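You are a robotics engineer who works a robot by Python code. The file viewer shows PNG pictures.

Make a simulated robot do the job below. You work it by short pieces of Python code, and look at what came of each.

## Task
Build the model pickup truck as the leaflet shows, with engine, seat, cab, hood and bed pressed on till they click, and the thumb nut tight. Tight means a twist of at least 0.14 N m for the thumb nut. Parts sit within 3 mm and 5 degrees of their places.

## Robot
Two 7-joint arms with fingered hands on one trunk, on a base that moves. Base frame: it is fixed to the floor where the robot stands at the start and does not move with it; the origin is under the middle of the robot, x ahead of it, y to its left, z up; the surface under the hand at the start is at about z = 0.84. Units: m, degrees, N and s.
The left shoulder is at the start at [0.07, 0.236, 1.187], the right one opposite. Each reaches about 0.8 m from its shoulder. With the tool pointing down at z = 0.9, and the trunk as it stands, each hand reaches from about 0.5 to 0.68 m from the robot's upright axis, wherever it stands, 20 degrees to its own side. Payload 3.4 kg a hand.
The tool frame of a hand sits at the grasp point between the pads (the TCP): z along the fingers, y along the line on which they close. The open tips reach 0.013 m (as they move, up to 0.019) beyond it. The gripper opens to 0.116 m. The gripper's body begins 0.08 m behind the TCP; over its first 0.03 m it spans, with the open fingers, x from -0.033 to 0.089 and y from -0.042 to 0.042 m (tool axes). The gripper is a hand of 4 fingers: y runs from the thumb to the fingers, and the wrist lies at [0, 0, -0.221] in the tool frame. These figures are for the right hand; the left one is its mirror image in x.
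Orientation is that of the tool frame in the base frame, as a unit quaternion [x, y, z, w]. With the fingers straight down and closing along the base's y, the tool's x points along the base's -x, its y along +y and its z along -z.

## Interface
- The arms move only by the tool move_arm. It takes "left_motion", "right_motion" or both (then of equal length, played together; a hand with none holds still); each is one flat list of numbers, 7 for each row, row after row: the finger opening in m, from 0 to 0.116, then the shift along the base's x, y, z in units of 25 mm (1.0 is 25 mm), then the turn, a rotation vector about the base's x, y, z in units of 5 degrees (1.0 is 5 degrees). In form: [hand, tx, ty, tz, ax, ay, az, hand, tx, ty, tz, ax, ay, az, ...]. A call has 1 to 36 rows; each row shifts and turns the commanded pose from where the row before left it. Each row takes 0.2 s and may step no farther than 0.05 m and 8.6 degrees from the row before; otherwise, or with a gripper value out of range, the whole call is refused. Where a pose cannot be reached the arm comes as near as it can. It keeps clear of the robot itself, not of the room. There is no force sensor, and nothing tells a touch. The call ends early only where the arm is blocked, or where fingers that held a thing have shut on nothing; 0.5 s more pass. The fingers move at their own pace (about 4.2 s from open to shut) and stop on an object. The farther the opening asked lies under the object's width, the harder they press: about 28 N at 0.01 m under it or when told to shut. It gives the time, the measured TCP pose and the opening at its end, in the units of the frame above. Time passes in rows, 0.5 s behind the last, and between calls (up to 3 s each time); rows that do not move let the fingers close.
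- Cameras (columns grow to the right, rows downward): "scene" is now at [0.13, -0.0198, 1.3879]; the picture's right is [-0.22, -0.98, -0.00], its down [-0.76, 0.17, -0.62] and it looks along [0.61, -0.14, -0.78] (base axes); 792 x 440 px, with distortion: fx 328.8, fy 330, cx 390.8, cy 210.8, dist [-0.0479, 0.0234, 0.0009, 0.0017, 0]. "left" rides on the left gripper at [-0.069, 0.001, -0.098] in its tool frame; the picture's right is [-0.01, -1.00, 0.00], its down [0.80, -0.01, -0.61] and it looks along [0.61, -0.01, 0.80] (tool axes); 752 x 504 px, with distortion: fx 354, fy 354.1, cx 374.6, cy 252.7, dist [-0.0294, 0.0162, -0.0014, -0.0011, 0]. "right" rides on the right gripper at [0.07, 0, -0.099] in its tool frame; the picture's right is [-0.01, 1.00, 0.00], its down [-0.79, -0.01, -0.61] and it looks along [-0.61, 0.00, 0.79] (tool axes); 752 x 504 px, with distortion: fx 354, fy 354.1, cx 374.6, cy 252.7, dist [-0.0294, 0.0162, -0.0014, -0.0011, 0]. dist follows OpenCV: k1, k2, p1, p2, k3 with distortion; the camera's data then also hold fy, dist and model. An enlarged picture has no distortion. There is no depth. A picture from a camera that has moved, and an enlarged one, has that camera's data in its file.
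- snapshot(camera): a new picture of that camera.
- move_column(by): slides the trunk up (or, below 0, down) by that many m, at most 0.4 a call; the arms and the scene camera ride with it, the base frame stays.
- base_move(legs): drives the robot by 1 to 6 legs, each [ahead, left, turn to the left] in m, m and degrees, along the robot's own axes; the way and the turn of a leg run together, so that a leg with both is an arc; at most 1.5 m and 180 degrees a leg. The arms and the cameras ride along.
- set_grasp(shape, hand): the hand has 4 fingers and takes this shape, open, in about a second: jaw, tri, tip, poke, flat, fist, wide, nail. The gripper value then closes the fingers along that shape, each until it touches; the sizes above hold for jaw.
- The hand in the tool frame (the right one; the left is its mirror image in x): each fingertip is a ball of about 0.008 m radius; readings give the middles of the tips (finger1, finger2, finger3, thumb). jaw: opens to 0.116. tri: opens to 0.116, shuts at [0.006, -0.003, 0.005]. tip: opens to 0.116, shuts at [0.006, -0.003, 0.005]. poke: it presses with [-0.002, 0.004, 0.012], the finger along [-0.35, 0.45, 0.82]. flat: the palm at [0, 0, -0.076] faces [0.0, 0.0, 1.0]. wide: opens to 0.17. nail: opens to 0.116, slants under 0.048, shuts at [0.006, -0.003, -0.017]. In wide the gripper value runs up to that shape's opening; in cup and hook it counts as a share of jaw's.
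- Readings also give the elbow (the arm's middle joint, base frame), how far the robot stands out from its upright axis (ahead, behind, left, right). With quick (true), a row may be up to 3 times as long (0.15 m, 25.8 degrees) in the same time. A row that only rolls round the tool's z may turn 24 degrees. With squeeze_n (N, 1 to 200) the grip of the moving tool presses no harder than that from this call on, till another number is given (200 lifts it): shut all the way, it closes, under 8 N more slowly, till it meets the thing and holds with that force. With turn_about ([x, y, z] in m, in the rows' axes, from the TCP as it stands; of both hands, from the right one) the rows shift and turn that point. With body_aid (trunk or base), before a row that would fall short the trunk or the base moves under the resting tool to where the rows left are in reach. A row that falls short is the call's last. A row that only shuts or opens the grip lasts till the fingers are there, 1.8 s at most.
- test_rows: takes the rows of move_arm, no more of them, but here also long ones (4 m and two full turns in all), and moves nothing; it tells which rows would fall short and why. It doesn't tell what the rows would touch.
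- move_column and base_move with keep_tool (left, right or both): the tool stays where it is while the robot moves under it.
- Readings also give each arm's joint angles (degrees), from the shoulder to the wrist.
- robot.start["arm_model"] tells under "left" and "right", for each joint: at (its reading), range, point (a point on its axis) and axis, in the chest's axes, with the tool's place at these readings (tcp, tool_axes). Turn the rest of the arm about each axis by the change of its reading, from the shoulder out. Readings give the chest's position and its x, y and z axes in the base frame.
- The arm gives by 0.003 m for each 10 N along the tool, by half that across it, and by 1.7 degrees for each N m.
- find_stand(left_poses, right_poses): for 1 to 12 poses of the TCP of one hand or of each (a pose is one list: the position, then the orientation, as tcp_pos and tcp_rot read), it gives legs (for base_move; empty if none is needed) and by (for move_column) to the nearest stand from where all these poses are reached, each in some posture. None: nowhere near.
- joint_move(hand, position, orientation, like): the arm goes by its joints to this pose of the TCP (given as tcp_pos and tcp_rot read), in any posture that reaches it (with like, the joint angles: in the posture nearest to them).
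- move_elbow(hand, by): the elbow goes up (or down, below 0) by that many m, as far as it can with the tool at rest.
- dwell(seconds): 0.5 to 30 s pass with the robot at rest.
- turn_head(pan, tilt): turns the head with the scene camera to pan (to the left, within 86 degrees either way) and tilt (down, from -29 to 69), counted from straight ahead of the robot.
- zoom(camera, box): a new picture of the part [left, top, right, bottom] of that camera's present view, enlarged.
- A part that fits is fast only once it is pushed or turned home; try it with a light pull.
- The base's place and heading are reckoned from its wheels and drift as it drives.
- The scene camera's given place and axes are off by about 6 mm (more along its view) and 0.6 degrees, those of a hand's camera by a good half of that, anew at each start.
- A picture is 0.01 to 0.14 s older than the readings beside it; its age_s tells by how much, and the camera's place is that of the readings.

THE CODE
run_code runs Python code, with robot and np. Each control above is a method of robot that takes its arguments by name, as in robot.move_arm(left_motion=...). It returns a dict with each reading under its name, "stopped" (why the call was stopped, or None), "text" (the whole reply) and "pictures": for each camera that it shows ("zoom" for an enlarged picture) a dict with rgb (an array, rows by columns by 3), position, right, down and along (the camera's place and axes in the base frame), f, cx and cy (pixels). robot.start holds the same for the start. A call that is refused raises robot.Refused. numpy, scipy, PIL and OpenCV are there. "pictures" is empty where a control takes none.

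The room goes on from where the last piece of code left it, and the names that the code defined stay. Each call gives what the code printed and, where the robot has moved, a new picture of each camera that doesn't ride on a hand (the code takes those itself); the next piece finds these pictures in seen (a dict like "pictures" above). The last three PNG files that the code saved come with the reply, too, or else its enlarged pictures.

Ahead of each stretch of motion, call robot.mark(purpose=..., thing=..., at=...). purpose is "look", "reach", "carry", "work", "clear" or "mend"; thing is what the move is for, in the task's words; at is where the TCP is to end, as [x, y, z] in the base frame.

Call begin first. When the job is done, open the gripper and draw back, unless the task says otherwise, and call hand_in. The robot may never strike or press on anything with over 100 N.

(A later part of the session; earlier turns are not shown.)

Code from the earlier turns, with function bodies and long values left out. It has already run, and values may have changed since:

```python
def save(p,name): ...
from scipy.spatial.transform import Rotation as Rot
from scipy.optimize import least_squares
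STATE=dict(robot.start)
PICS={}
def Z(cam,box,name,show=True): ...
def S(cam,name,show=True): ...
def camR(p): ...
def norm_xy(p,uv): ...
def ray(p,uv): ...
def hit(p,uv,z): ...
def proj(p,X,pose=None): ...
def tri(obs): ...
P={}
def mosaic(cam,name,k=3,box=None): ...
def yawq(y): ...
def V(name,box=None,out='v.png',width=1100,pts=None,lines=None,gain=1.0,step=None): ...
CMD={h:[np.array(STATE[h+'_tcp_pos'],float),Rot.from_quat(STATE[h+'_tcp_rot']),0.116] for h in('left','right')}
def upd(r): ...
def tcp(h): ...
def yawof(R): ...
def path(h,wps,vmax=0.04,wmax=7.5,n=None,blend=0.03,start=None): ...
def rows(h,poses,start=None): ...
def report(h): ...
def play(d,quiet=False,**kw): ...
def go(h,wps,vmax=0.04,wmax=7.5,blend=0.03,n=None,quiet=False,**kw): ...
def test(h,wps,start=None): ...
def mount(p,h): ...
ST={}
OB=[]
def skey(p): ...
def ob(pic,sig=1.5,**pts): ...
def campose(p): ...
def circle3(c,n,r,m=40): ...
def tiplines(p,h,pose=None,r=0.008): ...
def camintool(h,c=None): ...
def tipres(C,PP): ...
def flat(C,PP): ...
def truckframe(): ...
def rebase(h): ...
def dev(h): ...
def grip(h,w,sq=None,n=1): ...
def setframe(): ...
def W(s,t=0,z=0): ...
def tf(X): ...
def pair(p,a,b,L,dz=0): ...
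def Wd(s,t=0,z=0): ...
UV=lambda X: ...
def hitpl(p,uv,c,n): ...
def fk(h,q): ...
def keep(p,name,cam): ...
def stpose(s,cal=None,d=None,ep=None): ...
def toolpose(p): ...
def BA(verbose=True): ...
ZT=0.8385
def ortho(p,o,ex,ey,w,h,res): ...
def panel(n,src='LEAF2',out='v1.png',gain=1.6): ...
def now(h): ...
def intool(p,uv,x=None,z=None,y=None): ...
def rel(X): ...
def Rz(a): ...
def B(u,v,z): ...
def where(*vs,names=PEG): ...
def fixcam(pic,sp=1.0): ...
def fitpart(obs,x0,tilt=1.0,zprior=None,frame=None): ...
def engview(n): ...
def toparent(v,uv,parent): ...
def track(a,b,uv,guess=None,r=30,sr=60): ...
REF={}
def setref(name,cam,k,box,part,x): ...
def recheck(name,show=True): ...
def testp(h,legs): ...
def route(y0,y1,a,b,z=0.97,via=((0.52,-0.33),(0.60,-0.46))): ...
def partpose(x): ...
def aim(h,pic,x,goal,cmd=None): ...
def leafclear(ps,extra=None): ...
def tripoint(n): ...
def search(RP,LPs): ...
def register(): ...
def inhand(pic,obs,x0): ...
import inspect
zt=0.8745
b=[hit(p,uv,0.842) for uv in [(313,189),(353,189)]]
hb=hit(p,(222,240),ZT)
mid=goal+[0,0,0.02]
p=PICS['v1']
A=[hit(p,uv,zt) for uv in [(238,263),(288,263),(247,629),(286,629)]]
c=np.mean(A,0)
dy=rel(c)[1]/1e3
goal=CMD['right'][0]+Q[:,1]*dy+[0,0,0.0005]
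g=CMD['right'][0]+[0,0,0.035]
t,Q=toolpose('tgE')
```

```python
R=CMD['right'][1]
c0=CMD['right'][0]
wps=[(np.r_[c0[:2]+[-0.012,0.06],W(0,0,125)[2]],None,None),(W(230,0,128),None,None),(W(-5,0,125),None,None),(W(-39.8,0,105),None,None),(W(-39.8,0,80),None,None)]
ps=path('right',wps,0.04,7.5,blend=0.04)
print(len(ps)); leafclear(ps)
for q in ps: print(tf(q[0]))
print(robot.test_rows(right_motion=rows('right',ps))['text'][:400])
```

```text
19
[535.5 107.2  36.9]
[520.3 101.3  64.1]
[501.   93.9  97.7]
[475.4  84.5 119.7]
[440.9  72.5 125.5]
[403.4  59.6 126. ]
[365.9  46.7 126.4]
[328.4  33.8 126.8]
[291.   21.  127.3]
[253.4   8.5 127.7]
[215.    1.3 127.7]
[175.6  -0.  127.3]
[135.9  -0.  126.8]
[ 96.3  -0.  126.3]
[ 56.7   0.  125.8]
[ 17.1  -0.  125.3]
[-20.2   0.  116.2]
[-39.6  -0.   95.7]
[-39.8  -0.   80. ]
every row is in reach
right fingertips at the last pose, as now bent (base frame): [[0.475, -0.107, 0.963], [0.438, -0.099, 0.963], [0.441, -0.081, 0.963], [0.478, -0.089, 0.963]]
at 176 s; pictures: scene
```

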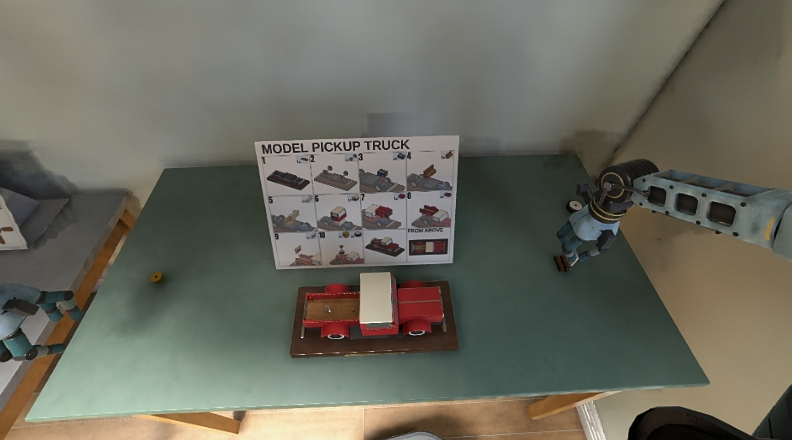

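```python
lc=leafclear(ps); print(lc); assert lc.min()>30
play({'right':ps})
dev('right')
mosaic('right','tgF',4,[250,20,520,330]); t,Q=toolpose('tgF'); print(tf(t), STATE['right_fingertips'])
names=[n for n in ['rRearN','rRearF','rFrontN','rFrontF','fRearN','fRearF','fFrontN','fFrontF','crN','crF','rbN','rbF','stud','bed'] if n in P]
for n in names: print(n,tf(P[n]))
V('tgF',None,'v1.png',1000,gain=1.4,pts=[proj(PICS['tgF'],P[n]) for n in names])
for n in names: print(n,np.round(proj(PICS['v1'],P[n])))
```

```text
[183. 171. 159. 145. 127. 115. 117. 122. 131. 142. 150. 152. 153. 154. 155. 156. 153. 144. 137.]
right tcp [ 0.4594 -0.0938  0.9684] yaw -189.98 err mm [0.4 1.8 1.4] deg [ 0.11 -0.01 -0.08] w 0.0023 stopped None t 181.5
right at [ 0.4593 -0.0943  0.9681] dev mm [0.26 1.34 1.1 ] deg [ 0.14  0.07 -0.01]
[-40.7  -0.   80.8] [[0.0185, 0.0092, 0.0042], [-0.0183, 0.009, 0.0046], [-0.019, -0.0092, 0.0035], [0.0191, -0.0073, 0.0049]]
rRearN [-45.4 -20.8  27. ]
rRearF [-45.2  21.   27. ]
rFrontN [-42.3 -20.8  26.9]
rFrontF [-42.2  21.   26.9]
fRearN [-37.4 -20.8  27.1]
fRearF [-37.3  21.   27.1]
fFrontN [-34.4 -20.9  27. ]
fFrontF [-34.3  21.   27. ]
crN [-47.4 -29.9  -1.8]
crF [-47.4  29.9  -1.8]
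rbN [-52.8 -46.1   0.5]
rbF [-52.8  45.8   0.5]
stud [-0.2  0.  33.3]
bed [49.7 -0.   7.5]
rRearN [343. 562.]
rRearF [337. 317.]
rFrontN [361. 562.]
rFrontF [357. 316.]
fRearN [389. 562.]
fRearF [391. 316.]
fFrontN [407. 562.]
fFrontF [412. 316.]
crN [336. 526.]
crF [326. 204.]
rbN [312. 601.]
rbF [286.  95.]
stud [633. 464.]
bed [891. 394.]
at 182 s; pictures: scene, v1.png
```

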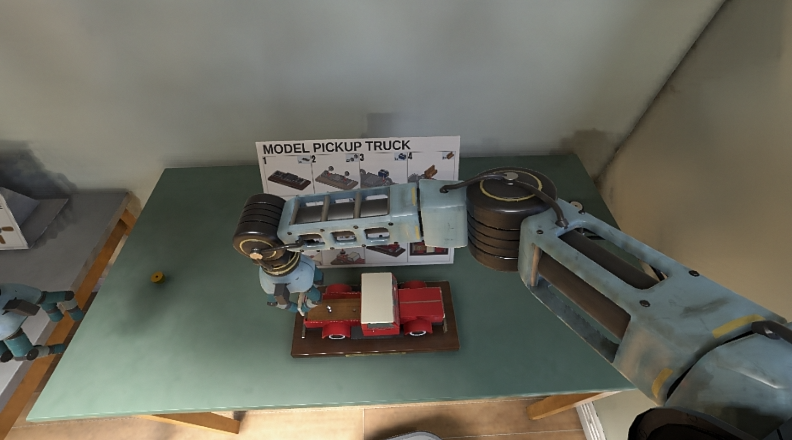

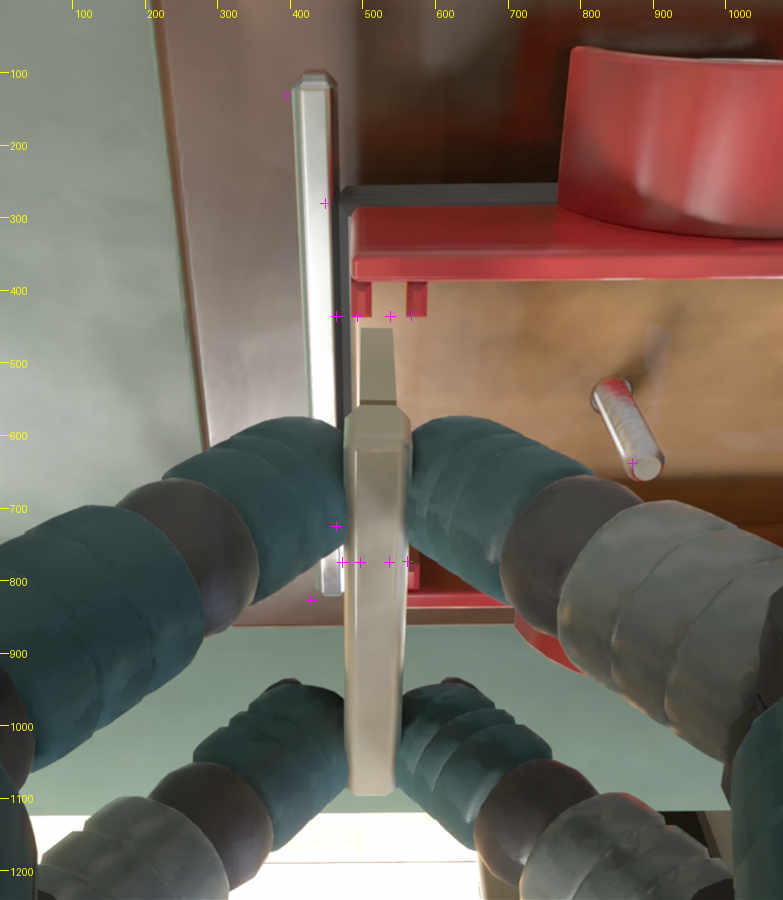

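```python
V('tgF',[440,360,640,660],'v1.png',600,gain=1.4)
V('tgF',[420,720,640,1120],'v2.png',500,gain=1.4)
V('tgF',[780,490,960,690],'v3.png',600,gain=1.2)
```

```text
at 182 s; pictures: v1.png, v2.png, v3.png
```

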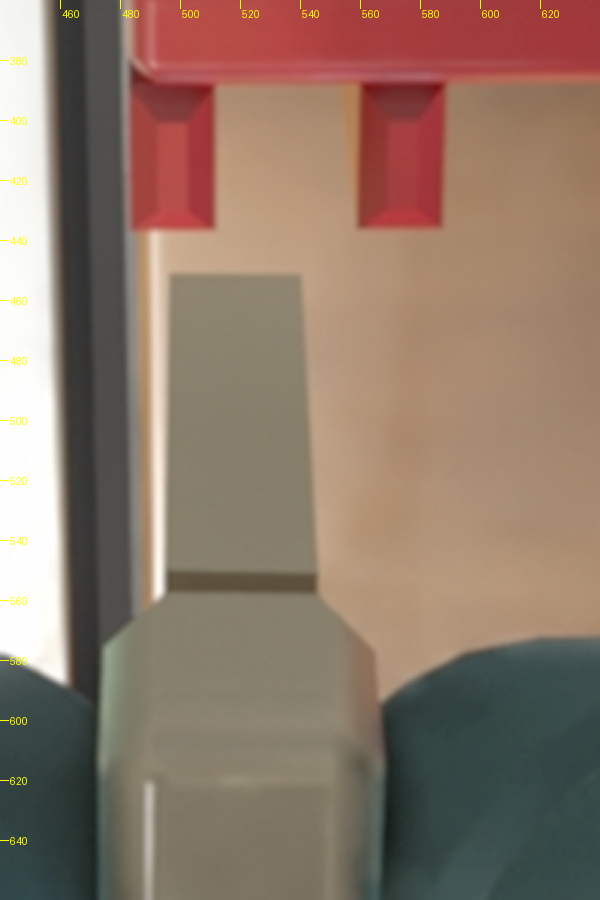

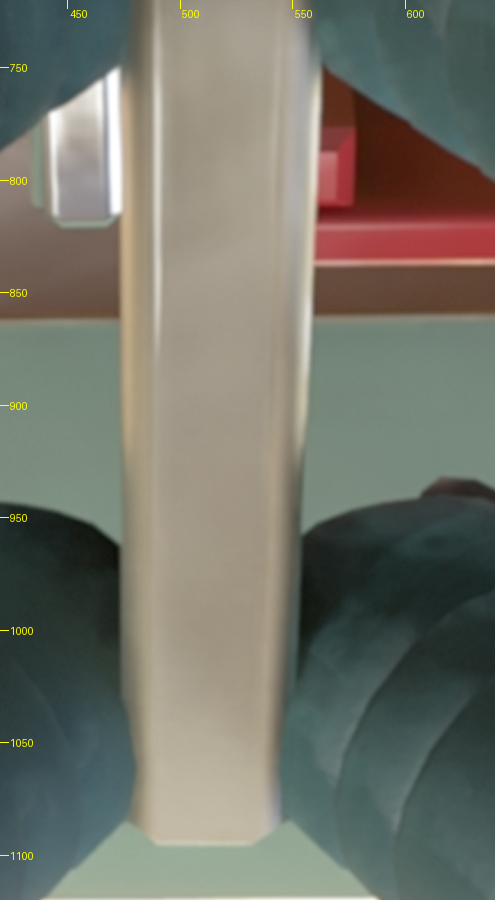

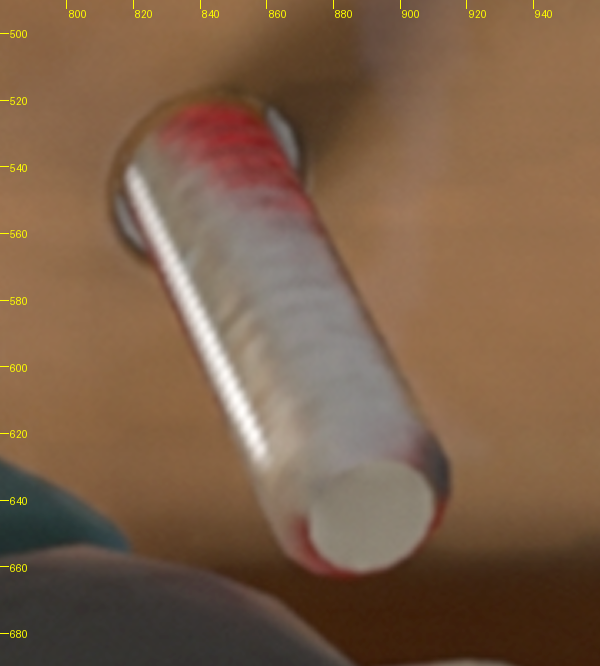

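```python
ob('v1',sig=2,rRearF=(131,229),rFrontF=(215,229),fRearF=(358,228),fFrontF=(443,227))
ob('v2',sig=2,fFrontN=(355,128))
ob('v3',sig=6,stud=(372,516))
fixcam('tgF')
for n in ['rRearF','rFrontF','fRearF','fFrontF','fFrontN','stud']: print(n,np.round(proj(PICS['tgF'],P[n]),1))
PICS['tF1']=PICS['v1']; PICS['tF2']=PICS['v2']
mosaic('scene','sTg',6,[270,270,380,350])
V('sTg',None,'v1.png',1100,gain=1.3,pts=[proj(PICS['sTg'],P[n]) for n in names])
```

```text
cam fix [ 0.11  2.01 -0.94] [ 0.04 -0.02  0.03] max res 2.0 tool [-42.7  -0.2  79.9]
rRearF [483.6 436.8]
rFrontF [512.1 436.4]
fRearF [558.7 436.2]
fFrontF [587.4 435.8]
fFrontN [578.  776.4]
stud [893.1 641.3]
at 182 s; pictures: v1.png
```

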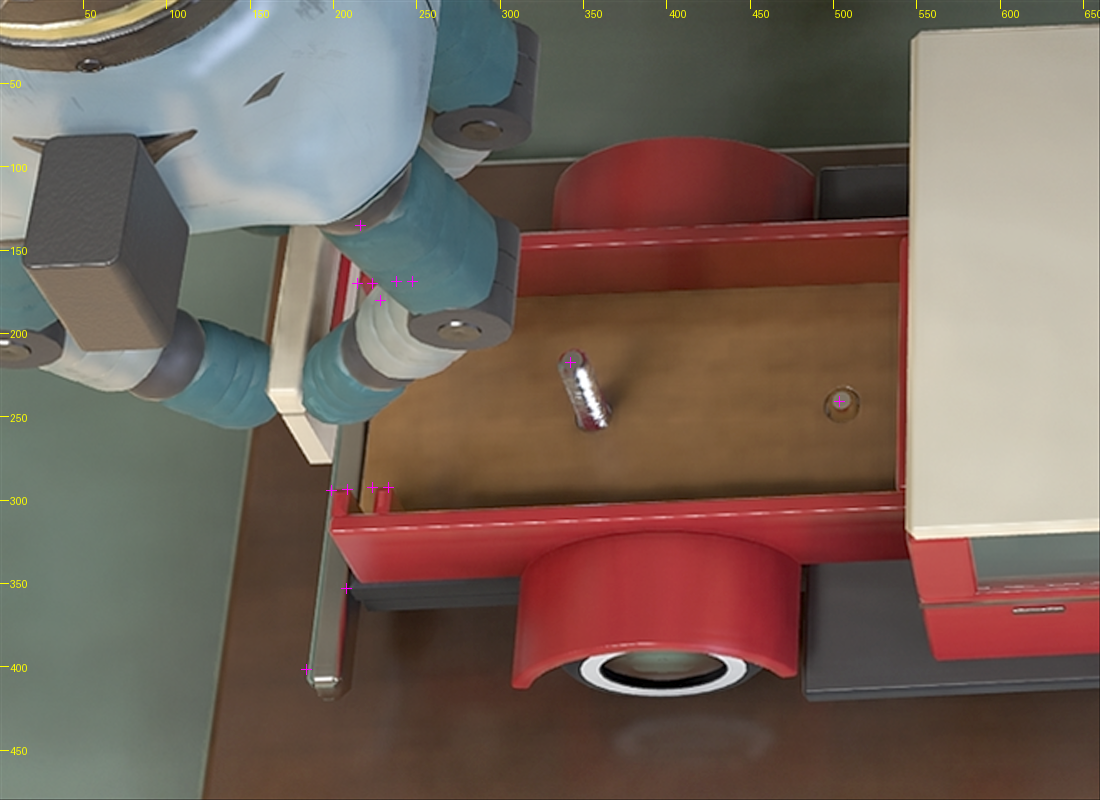

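```python
V('sTg',[140,210,260,330],'v1.png',900,gain=1.2)
PICS['sT1']=PICS['v1']
for n in ['rRearN','rFrontN','fRearN','fFrontN']: print(n,np.round(proj(PICS['v1'],P[n]),1))
```

```text
rRearN [440.7 630.1]
rFrontN [513.1 627. ]
fRearN [627.  620.7]
fFrontN [699.7 618.7]
at 182 s; pictures: v1.png
```

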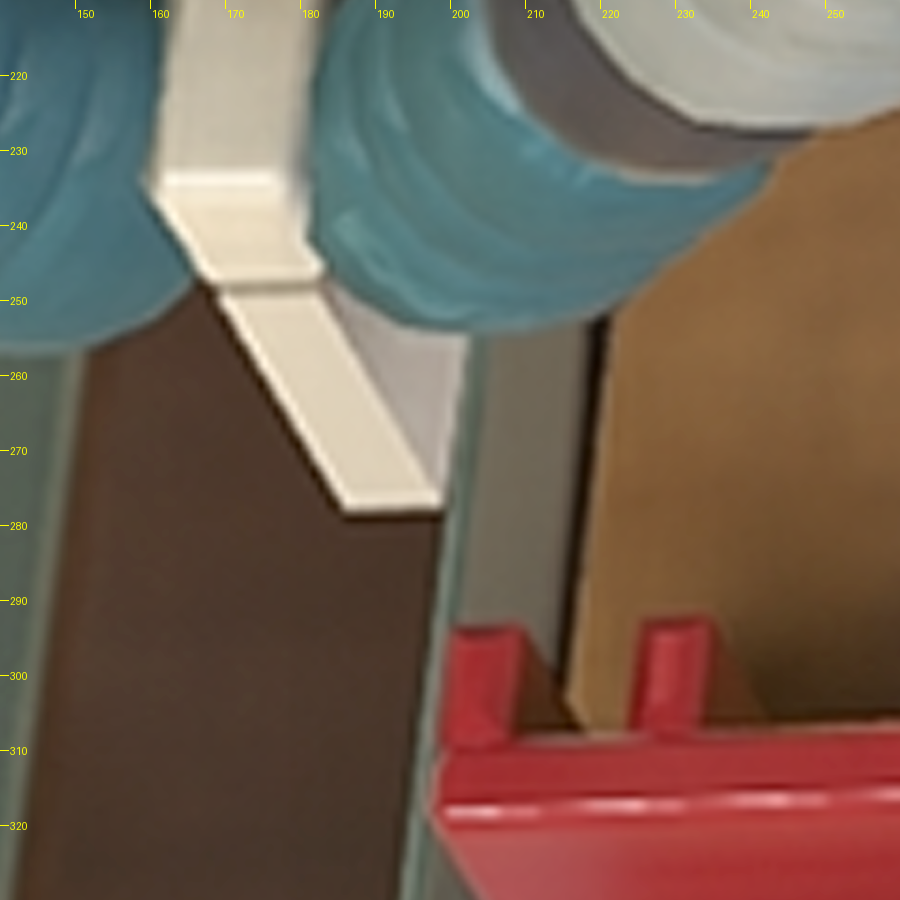

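```python
ob('sT1',sig=4,rRearN=(451,630),rFrontN=(525,627),fRearN=(640,620),fFrontN=(713,618))
fixcam('sTg')
def tgobs(hw,H,h1,hb,th=2.0):
    return [('tF1',(-th,hw,0),(170,274)),('tF1',(th,hw,0),(301,274)),('tF1',(-th,hw,h1),(166,572)),('tF1',(th,hw,h1),(316,572)),
     ('tF1',(0,hb,H),(240,783)),('tF2',(0,-hb,H),(204,845)),
     ('sT1',(-th,-hw,0),(345,512)),('sT1',(th,-hw,0),(446,509)),('sT1',(-th,-hw,h1),(217,293)),('sT1',(th,-hw,h1),(322,290)),('sT1',(0,-hb,H),(221,172))]
def f(x):
    R=Rot.from_euler('xyz',x[3:6],degrees=True); r=[]
    for pic,m,uv in tgobs(*x[6:]): r+=list((proj(PICS[pic],W(*(R.apply(m)+x[:3])))-uv)/(2.5 if pic!='sT1' else 4))
    r+=[x[3]/0.5,x[4]/3,(x[6]-25.45)/0.2,(x[7]-33)/3]
    return np.array(r)
r=least_squares(f,[-42,0,45,0,0,0,25.4,33,23,24.6,2.0]); print(np.round(r.x,2)); print(np.round(np.sqrt(np.diag(np.linalg.inv(r.jac.T@r.jac))),2)); print(np.round(r.fun,1)); xT=r.x
```

```text
cam fix [0.03 0.24 0.05] [ 0.02 -0.    0.01] max res 0.2 tool 
[-42.25   1.42  48.6   -0.21  -0.29  -1.18  25.34  32.79  23.11  23.97   1.99]
[0.06 0.08 0.4  0.15 0.12 0.1  0.13 0.41 0.22 0.07 0.03]
[ 0.2 -0.4  0.1  0.1 -1.  -0.   0.1  0.6  0.5 -0.4  0.6 -0.1  0.6 -0.3 -0.7 -0.2  0.6  0.8 -0.9  0.9 -0.5 -1.  -0.4 -0.1 -0.6 -0.1]
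at 182 s; pictures: none, as the robot has not moved
```

```python
obsT=tgobs(*xT[6:])
setref('tgF','right',4,[250,20,520,330],[o for o in obsT if o[0]!='sT1'],xT[:6])
gp,gR=aim('right','tgF',xT[:6],[-39.8,0,31,0,0,0])
print((gp-CMD['right'][0])*1e3, np.degrees((gR*CMD['right'][1].inv()).as_rotvec()))
go('right',[(gp+[0,0,0.006],gR,None),(gp,gR,None)],vmax=0.007,blend=0.005)
dev('right')
REF['r']=22
x=recheck('tgG',show=False)
V('tgG',[440,360,640,660],'v2.png',600,gain=1.4)
mosaic('scene','sTg2',6,[270,270,380,350]); V('sTg2',[140,230,260,350],'v3.png',900,gain=1.2)
```

```text
[ -1.9739  -2.3399 -17.6051] [ 0.2431 -0.2607  1.1797]
right tcp [ 0.456  -0.0971  0.9497] yaw -188.95 err mm [-1.1  0.9  0.3] deg [ 0.11  0.46 -0.23] w 0.0023 stopped None t 182.9
right at [ 0.4561 -0.0969  0.9502] dev mm [-0.94  1.12  0.84] deg [ 0.32  0.23 -0.13]
cam fix [-1.43  1.73 -5.9 ] [ 0.02 -0.09 -0.22] max res 10.3 tool [-40.1  -4.2  57.8]
lost ['stud'] shift in hand px [[-22.2, 36.9], [-0.2, 0.2], [-0.6, -0.4]]
part [-42.39  -7.99  22.22  -6.38   4.82  -1.94] +- [0.2  0.26 0.38 0.42 0.42 0.31] res px [ 2.7 -3.3 -2.5  2.9  0.3 -0.1]
at 183 s; pictures: scene, v2.png, v3.png
```

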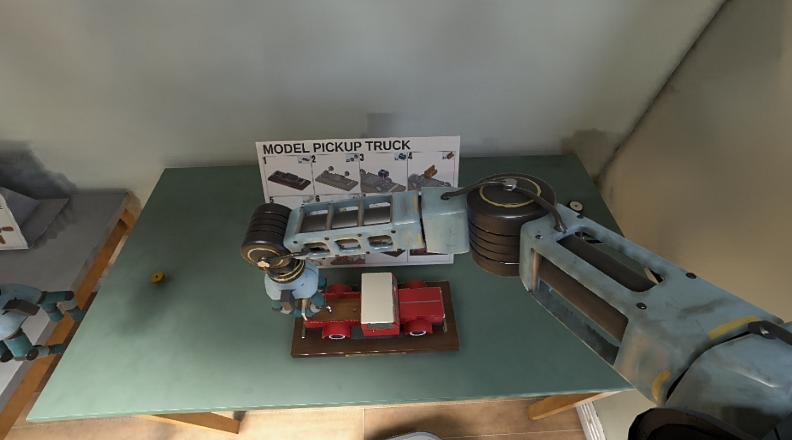

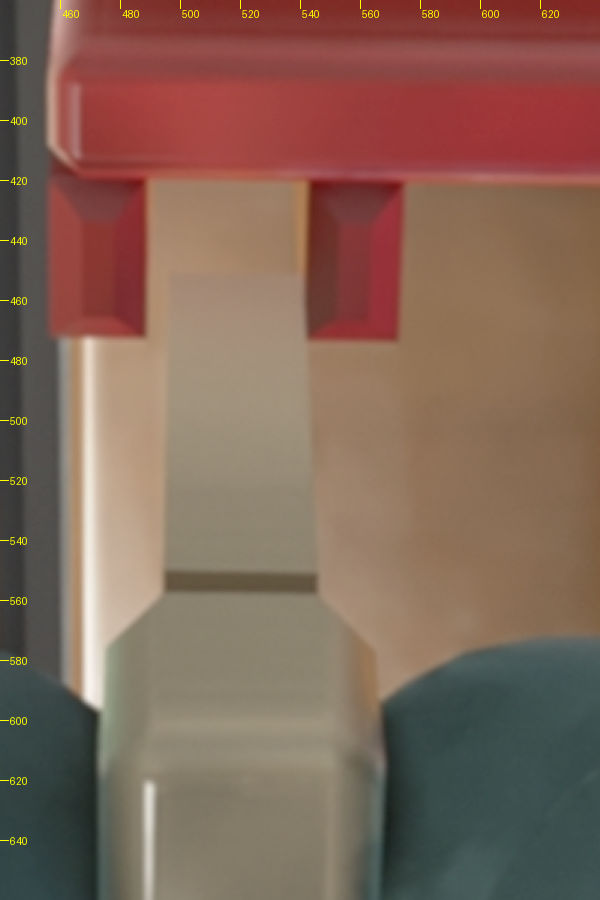

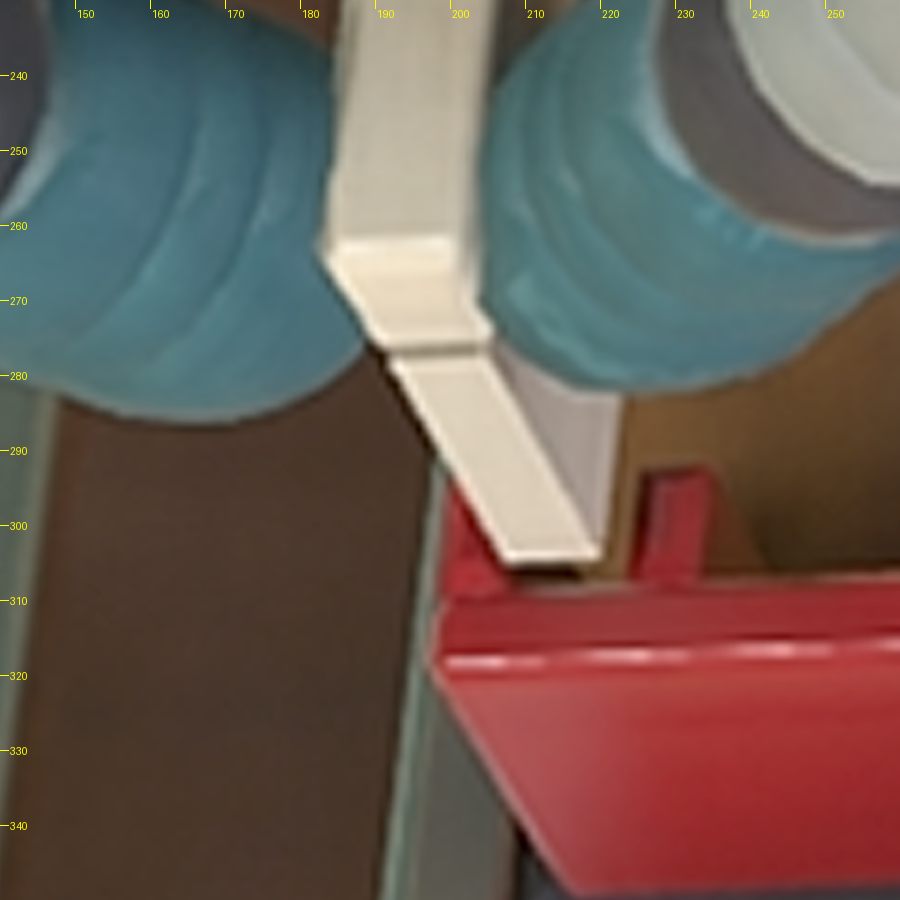

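```python
k=skey(PICS['tgG']); OB[:]=[o for o in OB if o[1]!=k]; ST[k]['d']=np.zeros(6)
PICS['tG1']=PICS['v2']; PICS['sT2']=PICS['v3']
ob('tG1',sig=2,rRearF=(49,336),rFrontF=(146,337),fRearF=(303,339),fFrontF=(398,340))
fixcam('tgG')
ob('sT2',sig=4,fRearN=(640,470),fFrontN=(712,468)); fixcam('sTg2')
V('tgG',[420,720,640,1120],'v1.png',500,gain=1.4,pts=[proj(PICS['tgG'],P['fFrontN'])]); PICS['tG2']=PICS['v1']
hw,H,h1,hb,th=xT[6:]
obsG=[('tG1',(-th,hw,0),(169,274)),('tG1',(th,hw,0),(301,274)),('tG1',(-th,hw,h1),(165,572)),('tG1',(th,hw,h1),(316,573)),('tG2',(0,-hb,H),(203,844)),
 ('sT2',(-th,-hw,0),(505,563)),('sT2',(th,-hw,0),(603,560)),('sT2',(-th,-hw,h1),(389,357)),('sT2',(th,-hw,h1),(489,354)),('sT2',(0,-hb,H),(393,238))]
xG=fitpart(obsG,xT[:6])
V('tgG',None,'v2.png',1000,gain=1.3,pts=[proj(PICS['tgG'],P[n]) for n in names])
```

```text
cam fix [ 0.41  1.27 -0.74] [ 0.02 -0.01 -0.01] max res 1.2 tool [-39.7  -2.4  63. ]
cam fix [0.03 0.24 0.05] [ 0.02 -0.    0.01] max res 0.2 tool 
part [-39.5   -0.89  31.34  -0.16   0.12  -0.1 ] +- [0.03 0.04 0.04 0.07 0.07 0.04] res px [ 1.6 -0.1  0.1  1.1 -1.3  0.3 -0.2  0.7  3.8 -3.2  1.1 -0.1 -2.4 -1.2  0.5  2.1 -2.1  1.  -0.8 -2.8]
at 183 s; pictures: v1.png, v2.png
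```

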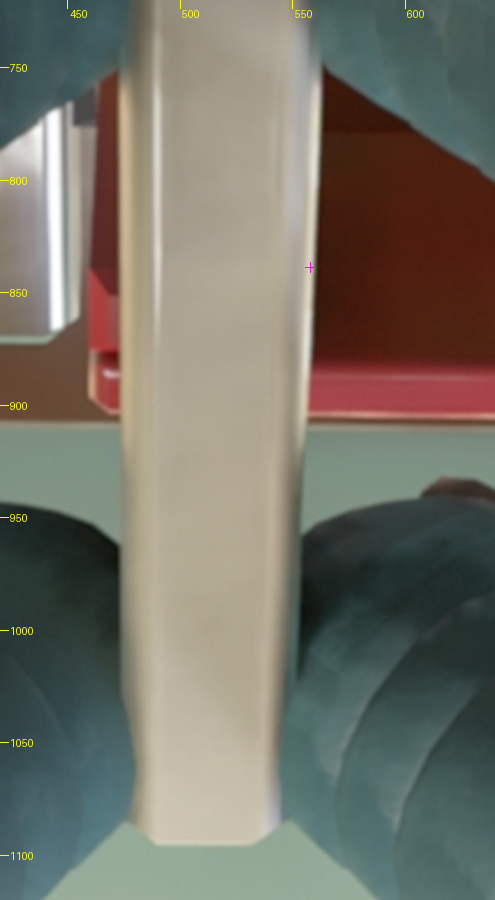

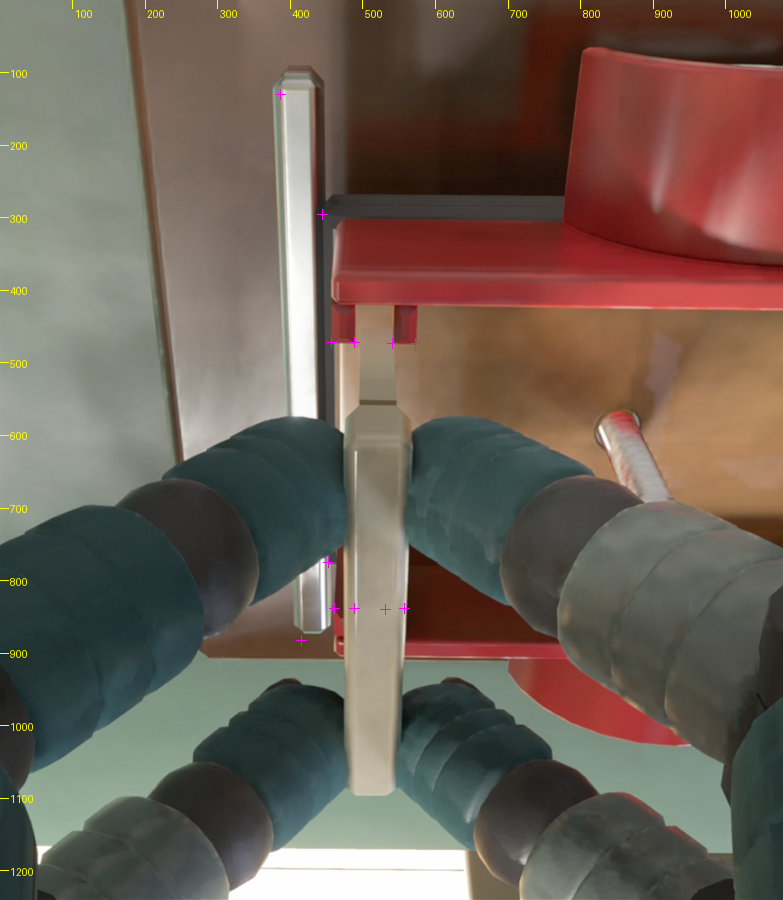

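```python
gp,gR=aim('right','tgG',xG,[-39.8,0,30,xG[3],xG[4],xG[5]])
play({'right':[(gp,gR,0.0),(gp+[0,0,-0.002],gR,0.0),(gp+[0,0,-0.0045],gR,0.0),(gp+[0,0,-0.007],gR,0.0)]})
dev('right'); print(STATE['right_fingertips'])
mosaic('right','tgH',4,[250,20,520,330]); V('tgH',[440,360,640,660],'v2.png',600,gain=1.4)
mosaic('scene','sTg3',6,[270,270,380,350]); V('sTg3',[140,230,260,350],'v3.png',900,gain=1.2)
```

```text
right tcp [ 0.4565 -0.0975  0.9413] yaw -188.95 err mm [-1.5  0.3  0.2] deg [ 0.23  0.45 -0.23] w 0.0023 stopped None t 184.2
right at [ 0.4565 -0.0966  0.9424] dev mm [-1.49  1.26  1.32] deg [ 0.28  0.3  -0.08]
[[0.0185, 0.0092, 0.0042], [-0.0183, 0.009, 0.0046], [-0.019, -0.0092, 0.0035], [0.0191, -0.0073, 0.0049]]
at 184 s; pictures: scene, v2.png, v3.png
```

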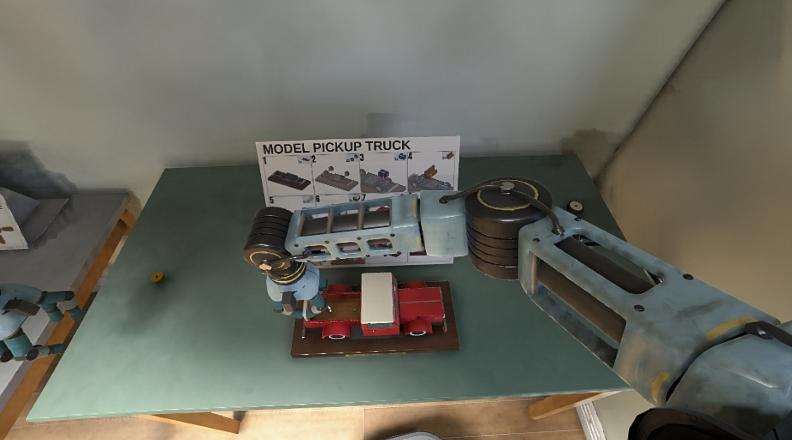

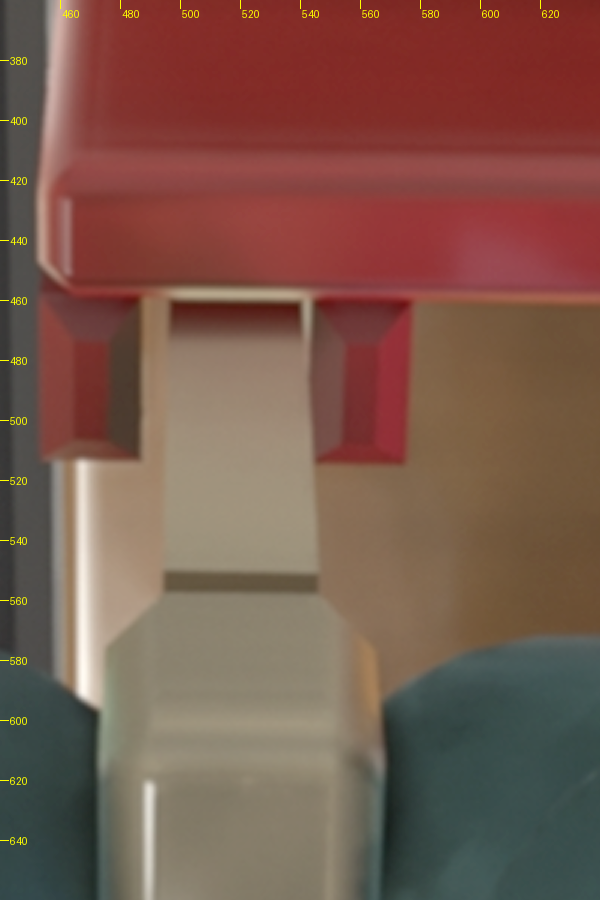

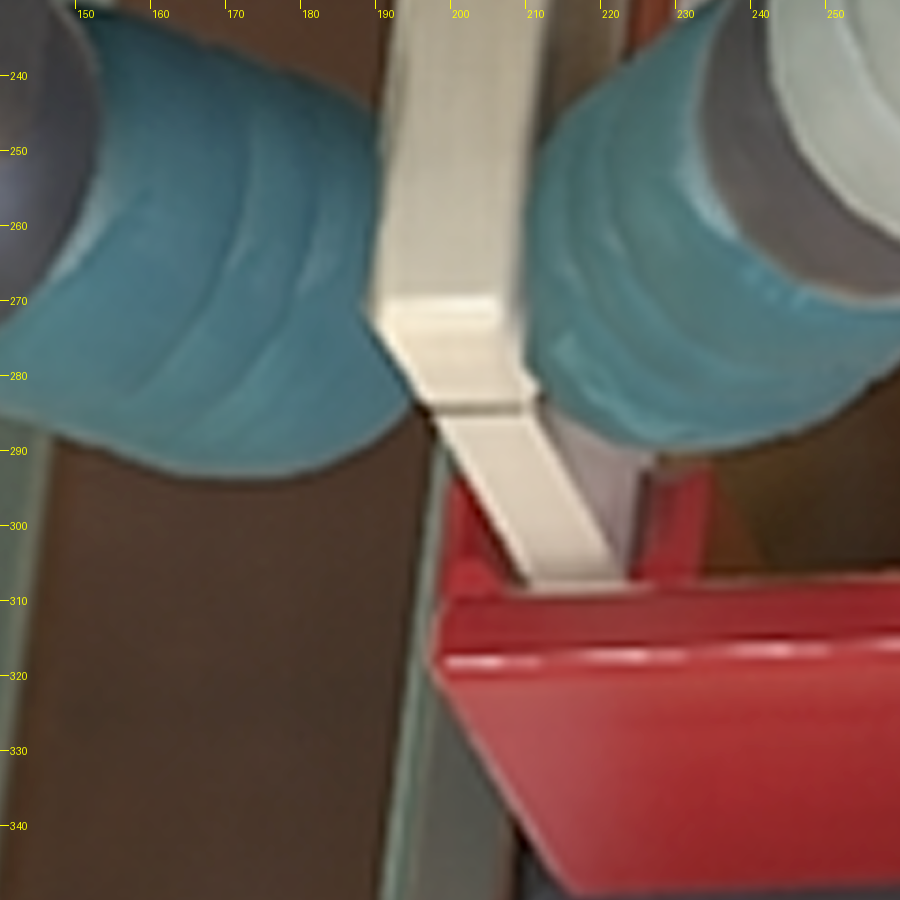

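```python
g=CMD['right'][0]+Wd(-0.2,0.2,-15.5)
go('right',[(g,None,None)],vmax=0.005)
dev('right'); print(STATE['right_fingertips'])
mosaic('right','tgI',4,[250,20,520,330]); V('tgI',[400,400,680,800],'v2.png',600,gain=1.4)
mosaic('scene','sTg4',6,[270,270,380,350]); V('sTg4',[150,230,290,350],'v3.png',900,gain=1.2)
```

```text
right tcp [ 0.4586 -0.096   0.9254] yaw -188.95 err mm [ 0.4  1.7 -0.2] deg [ 0.23  0.45 -0.23] w 0.0023 stopped None t 185.8
right at [ 0.4588 -0.0959  0.9262] dev mm [0.55 1.76 0.63] deg [ 0.27  0.23 -0.11]
[[0.0185, 0.0092, 0.0042], [-0.0183, 0.009, 0.0046], [-0.019, -0.0092, 0.0035], [0.0191, -0.0073, 0.0049]]
at 186 s; pictures: scene, v2.png, v3.png
```

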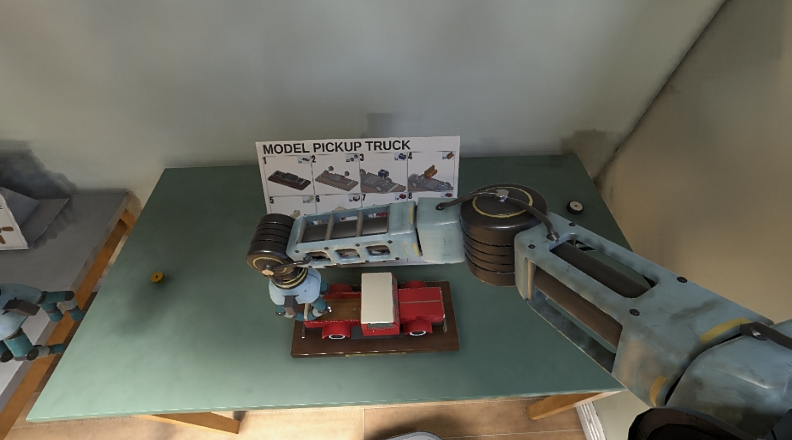

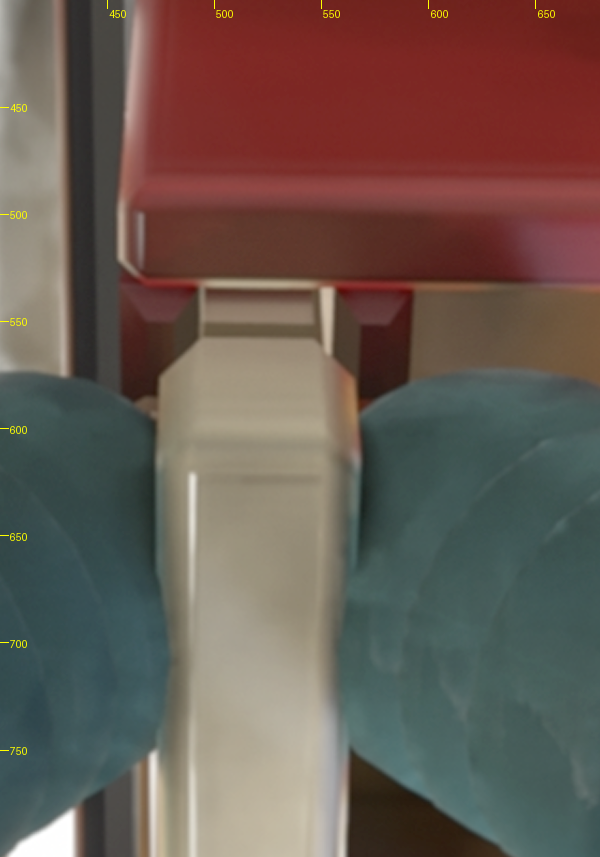

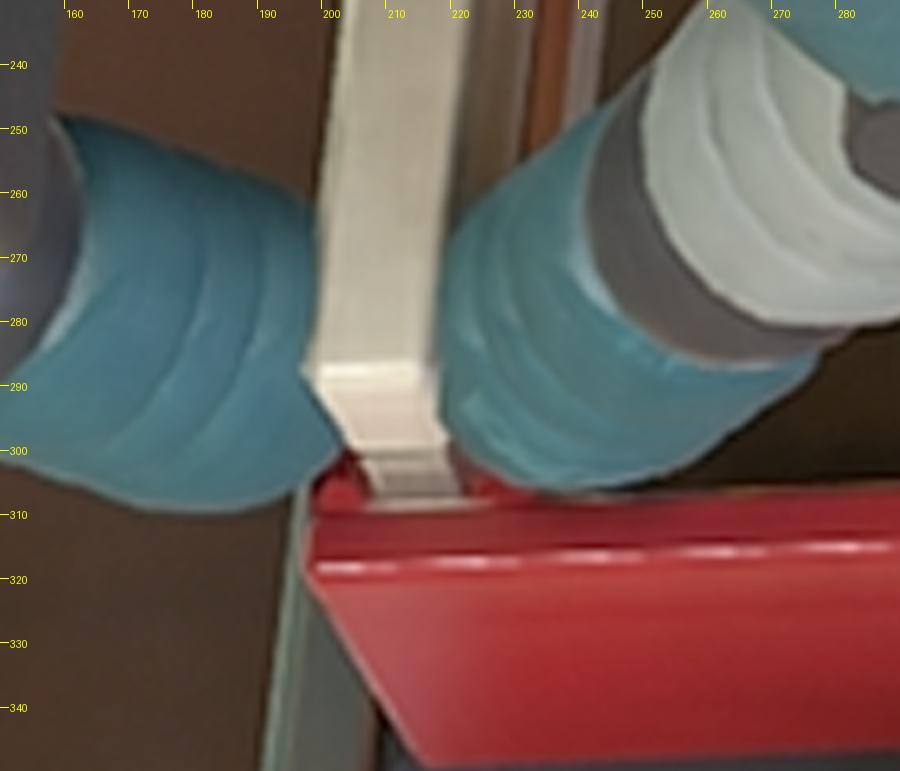

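```python
print(STATE['robot x, y, heading'], STATE['right_joint angles'], STATE['left_joint angles'], STATE['chest position'], STATE['stands out'], STATE['trunk travel left (down, up)'])
def pose(p,y): return [float(v) for v in np.r_[p,yawq(y).as_quat()]]
def pinch(c,y,off=-0.019): return np.array(c)-yawq(y).apply([off,0,0])
rp=[pose(P['spare']+[0,0,0.002],170),pose(P['spare']+[0,0,0.07],170),pose(W(0,0,37),170),pose(W(60,0,115),170)]
lp=[pose(pinch(P['nut'],200),200),pose(pinch(P['nut']+[0,0,0.08],200),200)]+[pose(pinch(W(0,0,43),y),y) for y in (200,140,80,20,-40)]+[pose(pinch(W(0,0,75),200),200)]
print(robot.find_stand(left_poses=lp,right_poses=rp)['text'])
print(robot.find_stand(right_poses=rp)['text'])
print(robot.find_stand(left_poses=lp)['text'])
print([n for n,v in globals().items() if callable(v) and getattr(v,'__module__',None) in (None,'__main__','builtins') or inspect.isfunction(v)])
```

```text
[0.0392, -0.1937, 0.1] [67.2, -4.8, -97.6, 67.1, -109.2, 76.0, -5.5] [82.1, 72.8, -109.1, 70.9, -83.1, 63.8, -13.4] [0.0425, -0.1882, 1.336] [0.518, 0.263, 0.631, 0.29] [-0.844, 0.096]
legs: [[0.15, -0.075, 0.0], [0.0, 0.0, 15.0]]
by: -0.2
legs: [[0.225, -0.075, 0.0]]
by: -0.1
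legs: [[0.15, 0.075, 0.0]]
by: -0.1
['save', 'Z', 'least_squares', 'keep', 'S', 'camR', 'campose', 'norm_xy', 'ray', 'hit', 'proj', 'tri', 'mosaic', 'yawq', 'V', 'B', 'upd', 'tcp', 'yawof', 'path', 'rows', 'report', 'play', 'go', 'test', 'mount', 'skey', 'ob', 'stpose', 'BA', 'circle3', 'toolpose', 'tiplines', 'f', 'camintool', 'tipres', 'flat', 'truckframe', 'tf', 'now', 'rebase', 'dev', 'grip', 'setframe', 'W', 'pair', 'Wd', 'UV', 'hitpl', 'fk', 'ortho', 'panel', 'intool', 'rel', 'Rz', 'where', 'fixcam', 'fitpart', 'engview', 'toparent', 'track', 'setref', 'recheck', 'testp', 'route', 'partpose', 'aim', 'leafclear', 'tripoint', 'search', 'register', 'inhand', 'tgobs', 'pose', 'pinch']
at 186 s; pictures: scene
```

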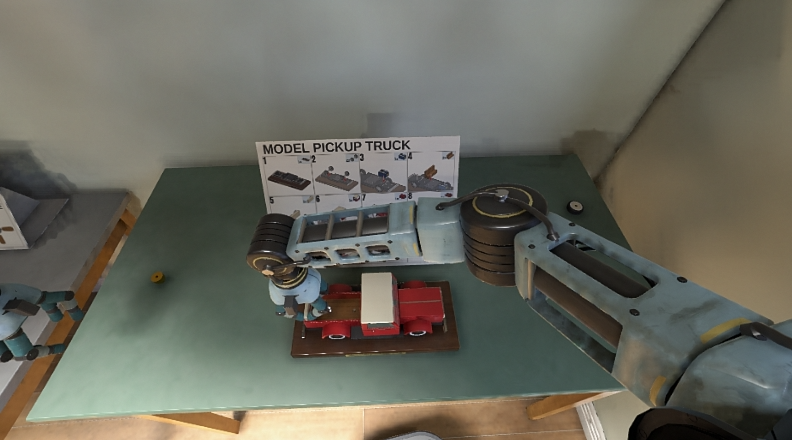

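```python
leg=np.array([0.137,-0.08,0])
pre=P['spare']-leg; pre[2]=0.915
robot.mark(purpose='clear',thing='tailgate',at=list(map(float,W(-39.8,0,85))))
grip('right',0.02)
c0=CMD['right'][0]
ps=path('right',[(c0+[0,0,0.05],None,0.024),(W(30,0,115),None,0.046),(W(300,30,115),None,None),(pre+[0,0.03,0.03],yawq(170),None),(pre,yawq(170),None)],0.04,7.5,blend=0.03)
print(leafclear(ps).min()); 
for q in ps: print(tf(q[0]),q[2])
play({'right':ps[:2]})
mosaic('right','tgJ',4,[250,20,520,330]); V('tgJ',None,'v2.png',800,gain=1.3)
mosaic('scene','sTg5',6,[270,270,380,350]); V('sTg5',[150,130,390,380],'v3.png',900,gain=1.2)
```

```text
right tcp [ 0.4585 -0.0958  0.9255] yaw -188.95 err mm [ 0.3  1.9 -0.1] deg [ 0.23  0.45 -0.23] w 0.0198 stopped None t 186.8
[[0.0184, 0.0177, 0.0052], [-0.0191, 0.0186, 0.0044], [-0.0187, -0.0181, 0.0052], [0.0192, -0.0178, 0.0055]]
96.0
[-37.7  -0.5  54. ] 0.024
[-33.4  -0.4  82.1] 0.024
[ -4.9  -0.2 101.4] 0.046
[ 31.7   0.9 112.5] 0.046
[ 69.8   4.4 115. ] 0.046
[108.2   8.7 115. ] 0.046
[146.7  13.  115. ] 0.046
[185.2  17.2 115. ] 0.046
[223.7  21.5 115. ] 0.046
[262.2  25.8 115. ] 0.046
[300.1  31.8 113.4] 0.046
[336.2  43.2 106.9] 0.046
[371.8  56.2  98.9] 0.046
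[407.4  69.3  90.8] 0.046
[443.   82.3  82.8] 0.046
[478.6  95.3  74.8] 0.046
[514.1 108.3  66.8] 0.046
[549.  120.5  57.1] 0.046
[572.2 125.9  39. ] 0.046
[583.  127.8  28. ] 0.046
right tcp [ 0.457  -0.1004  0.9707] yaw -188.95 err mm [-0.5  1.5  1.6] deg [ 0.22  0.34 -0.23] w 0.0234 stopped None t 187.9
at 188 s; pictures: scene, v2.png, v3.png
```

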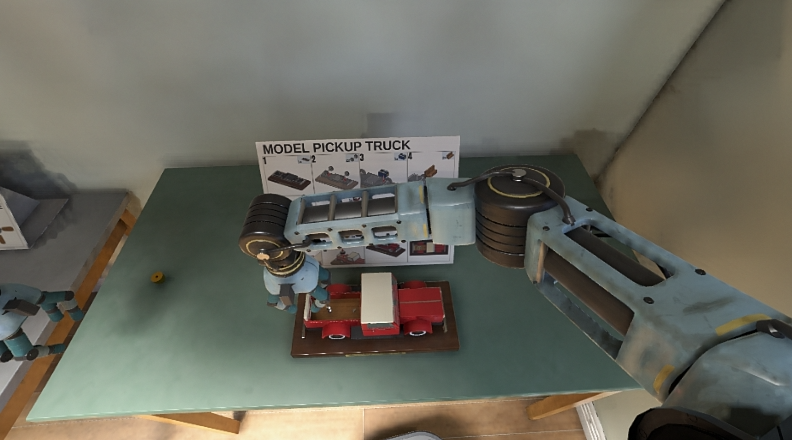

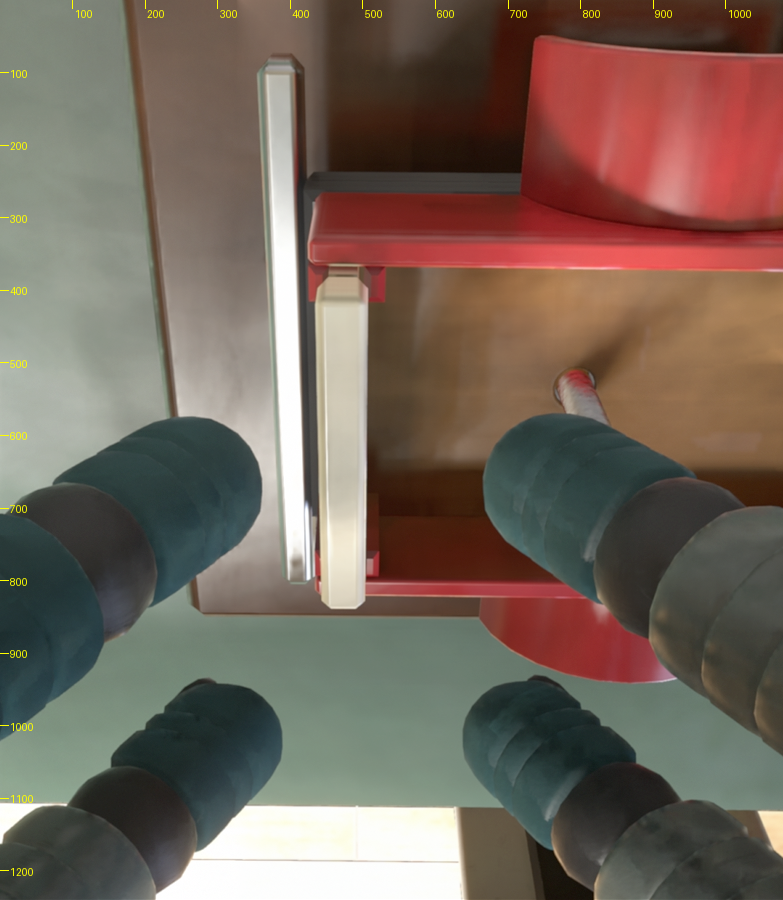

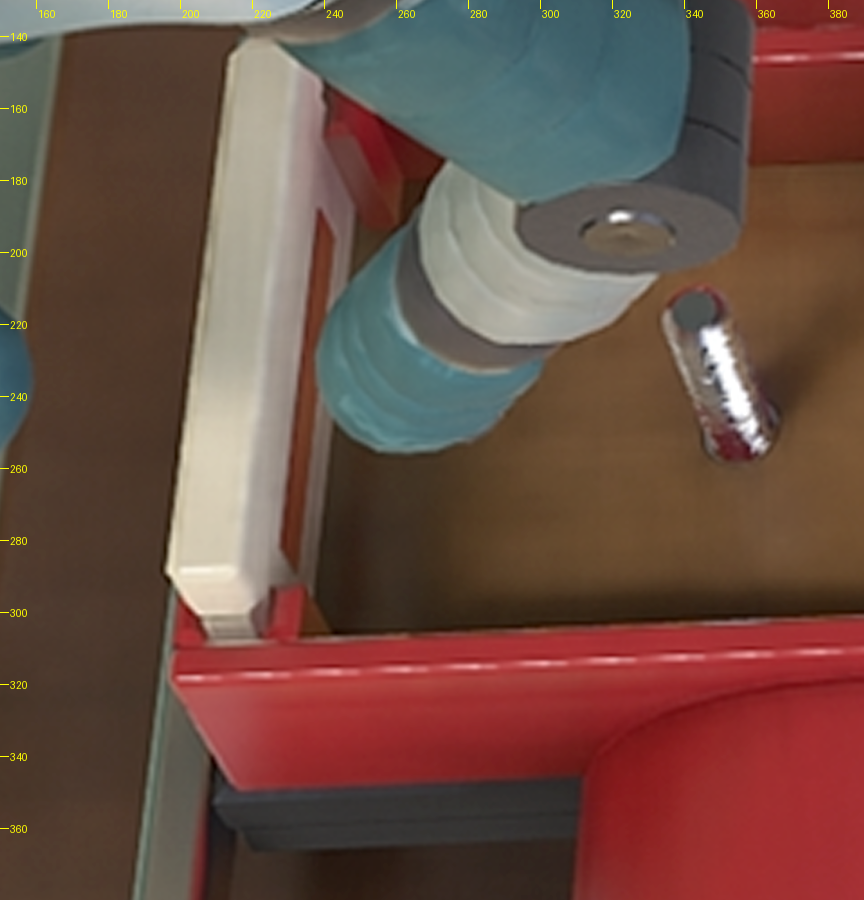

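```python
V('tgJ',[400,330,560,470],'v1.png',640,gain=1.3)
V('tgJ',[400,720,560,860],'v2.png',640,gain=1.3)
V('sTg5',[170,260,260,330],'v3.png',720,gain=1.2)
```

```text
at 188 s; pictures: v1.png, v2.png, v3.png
```

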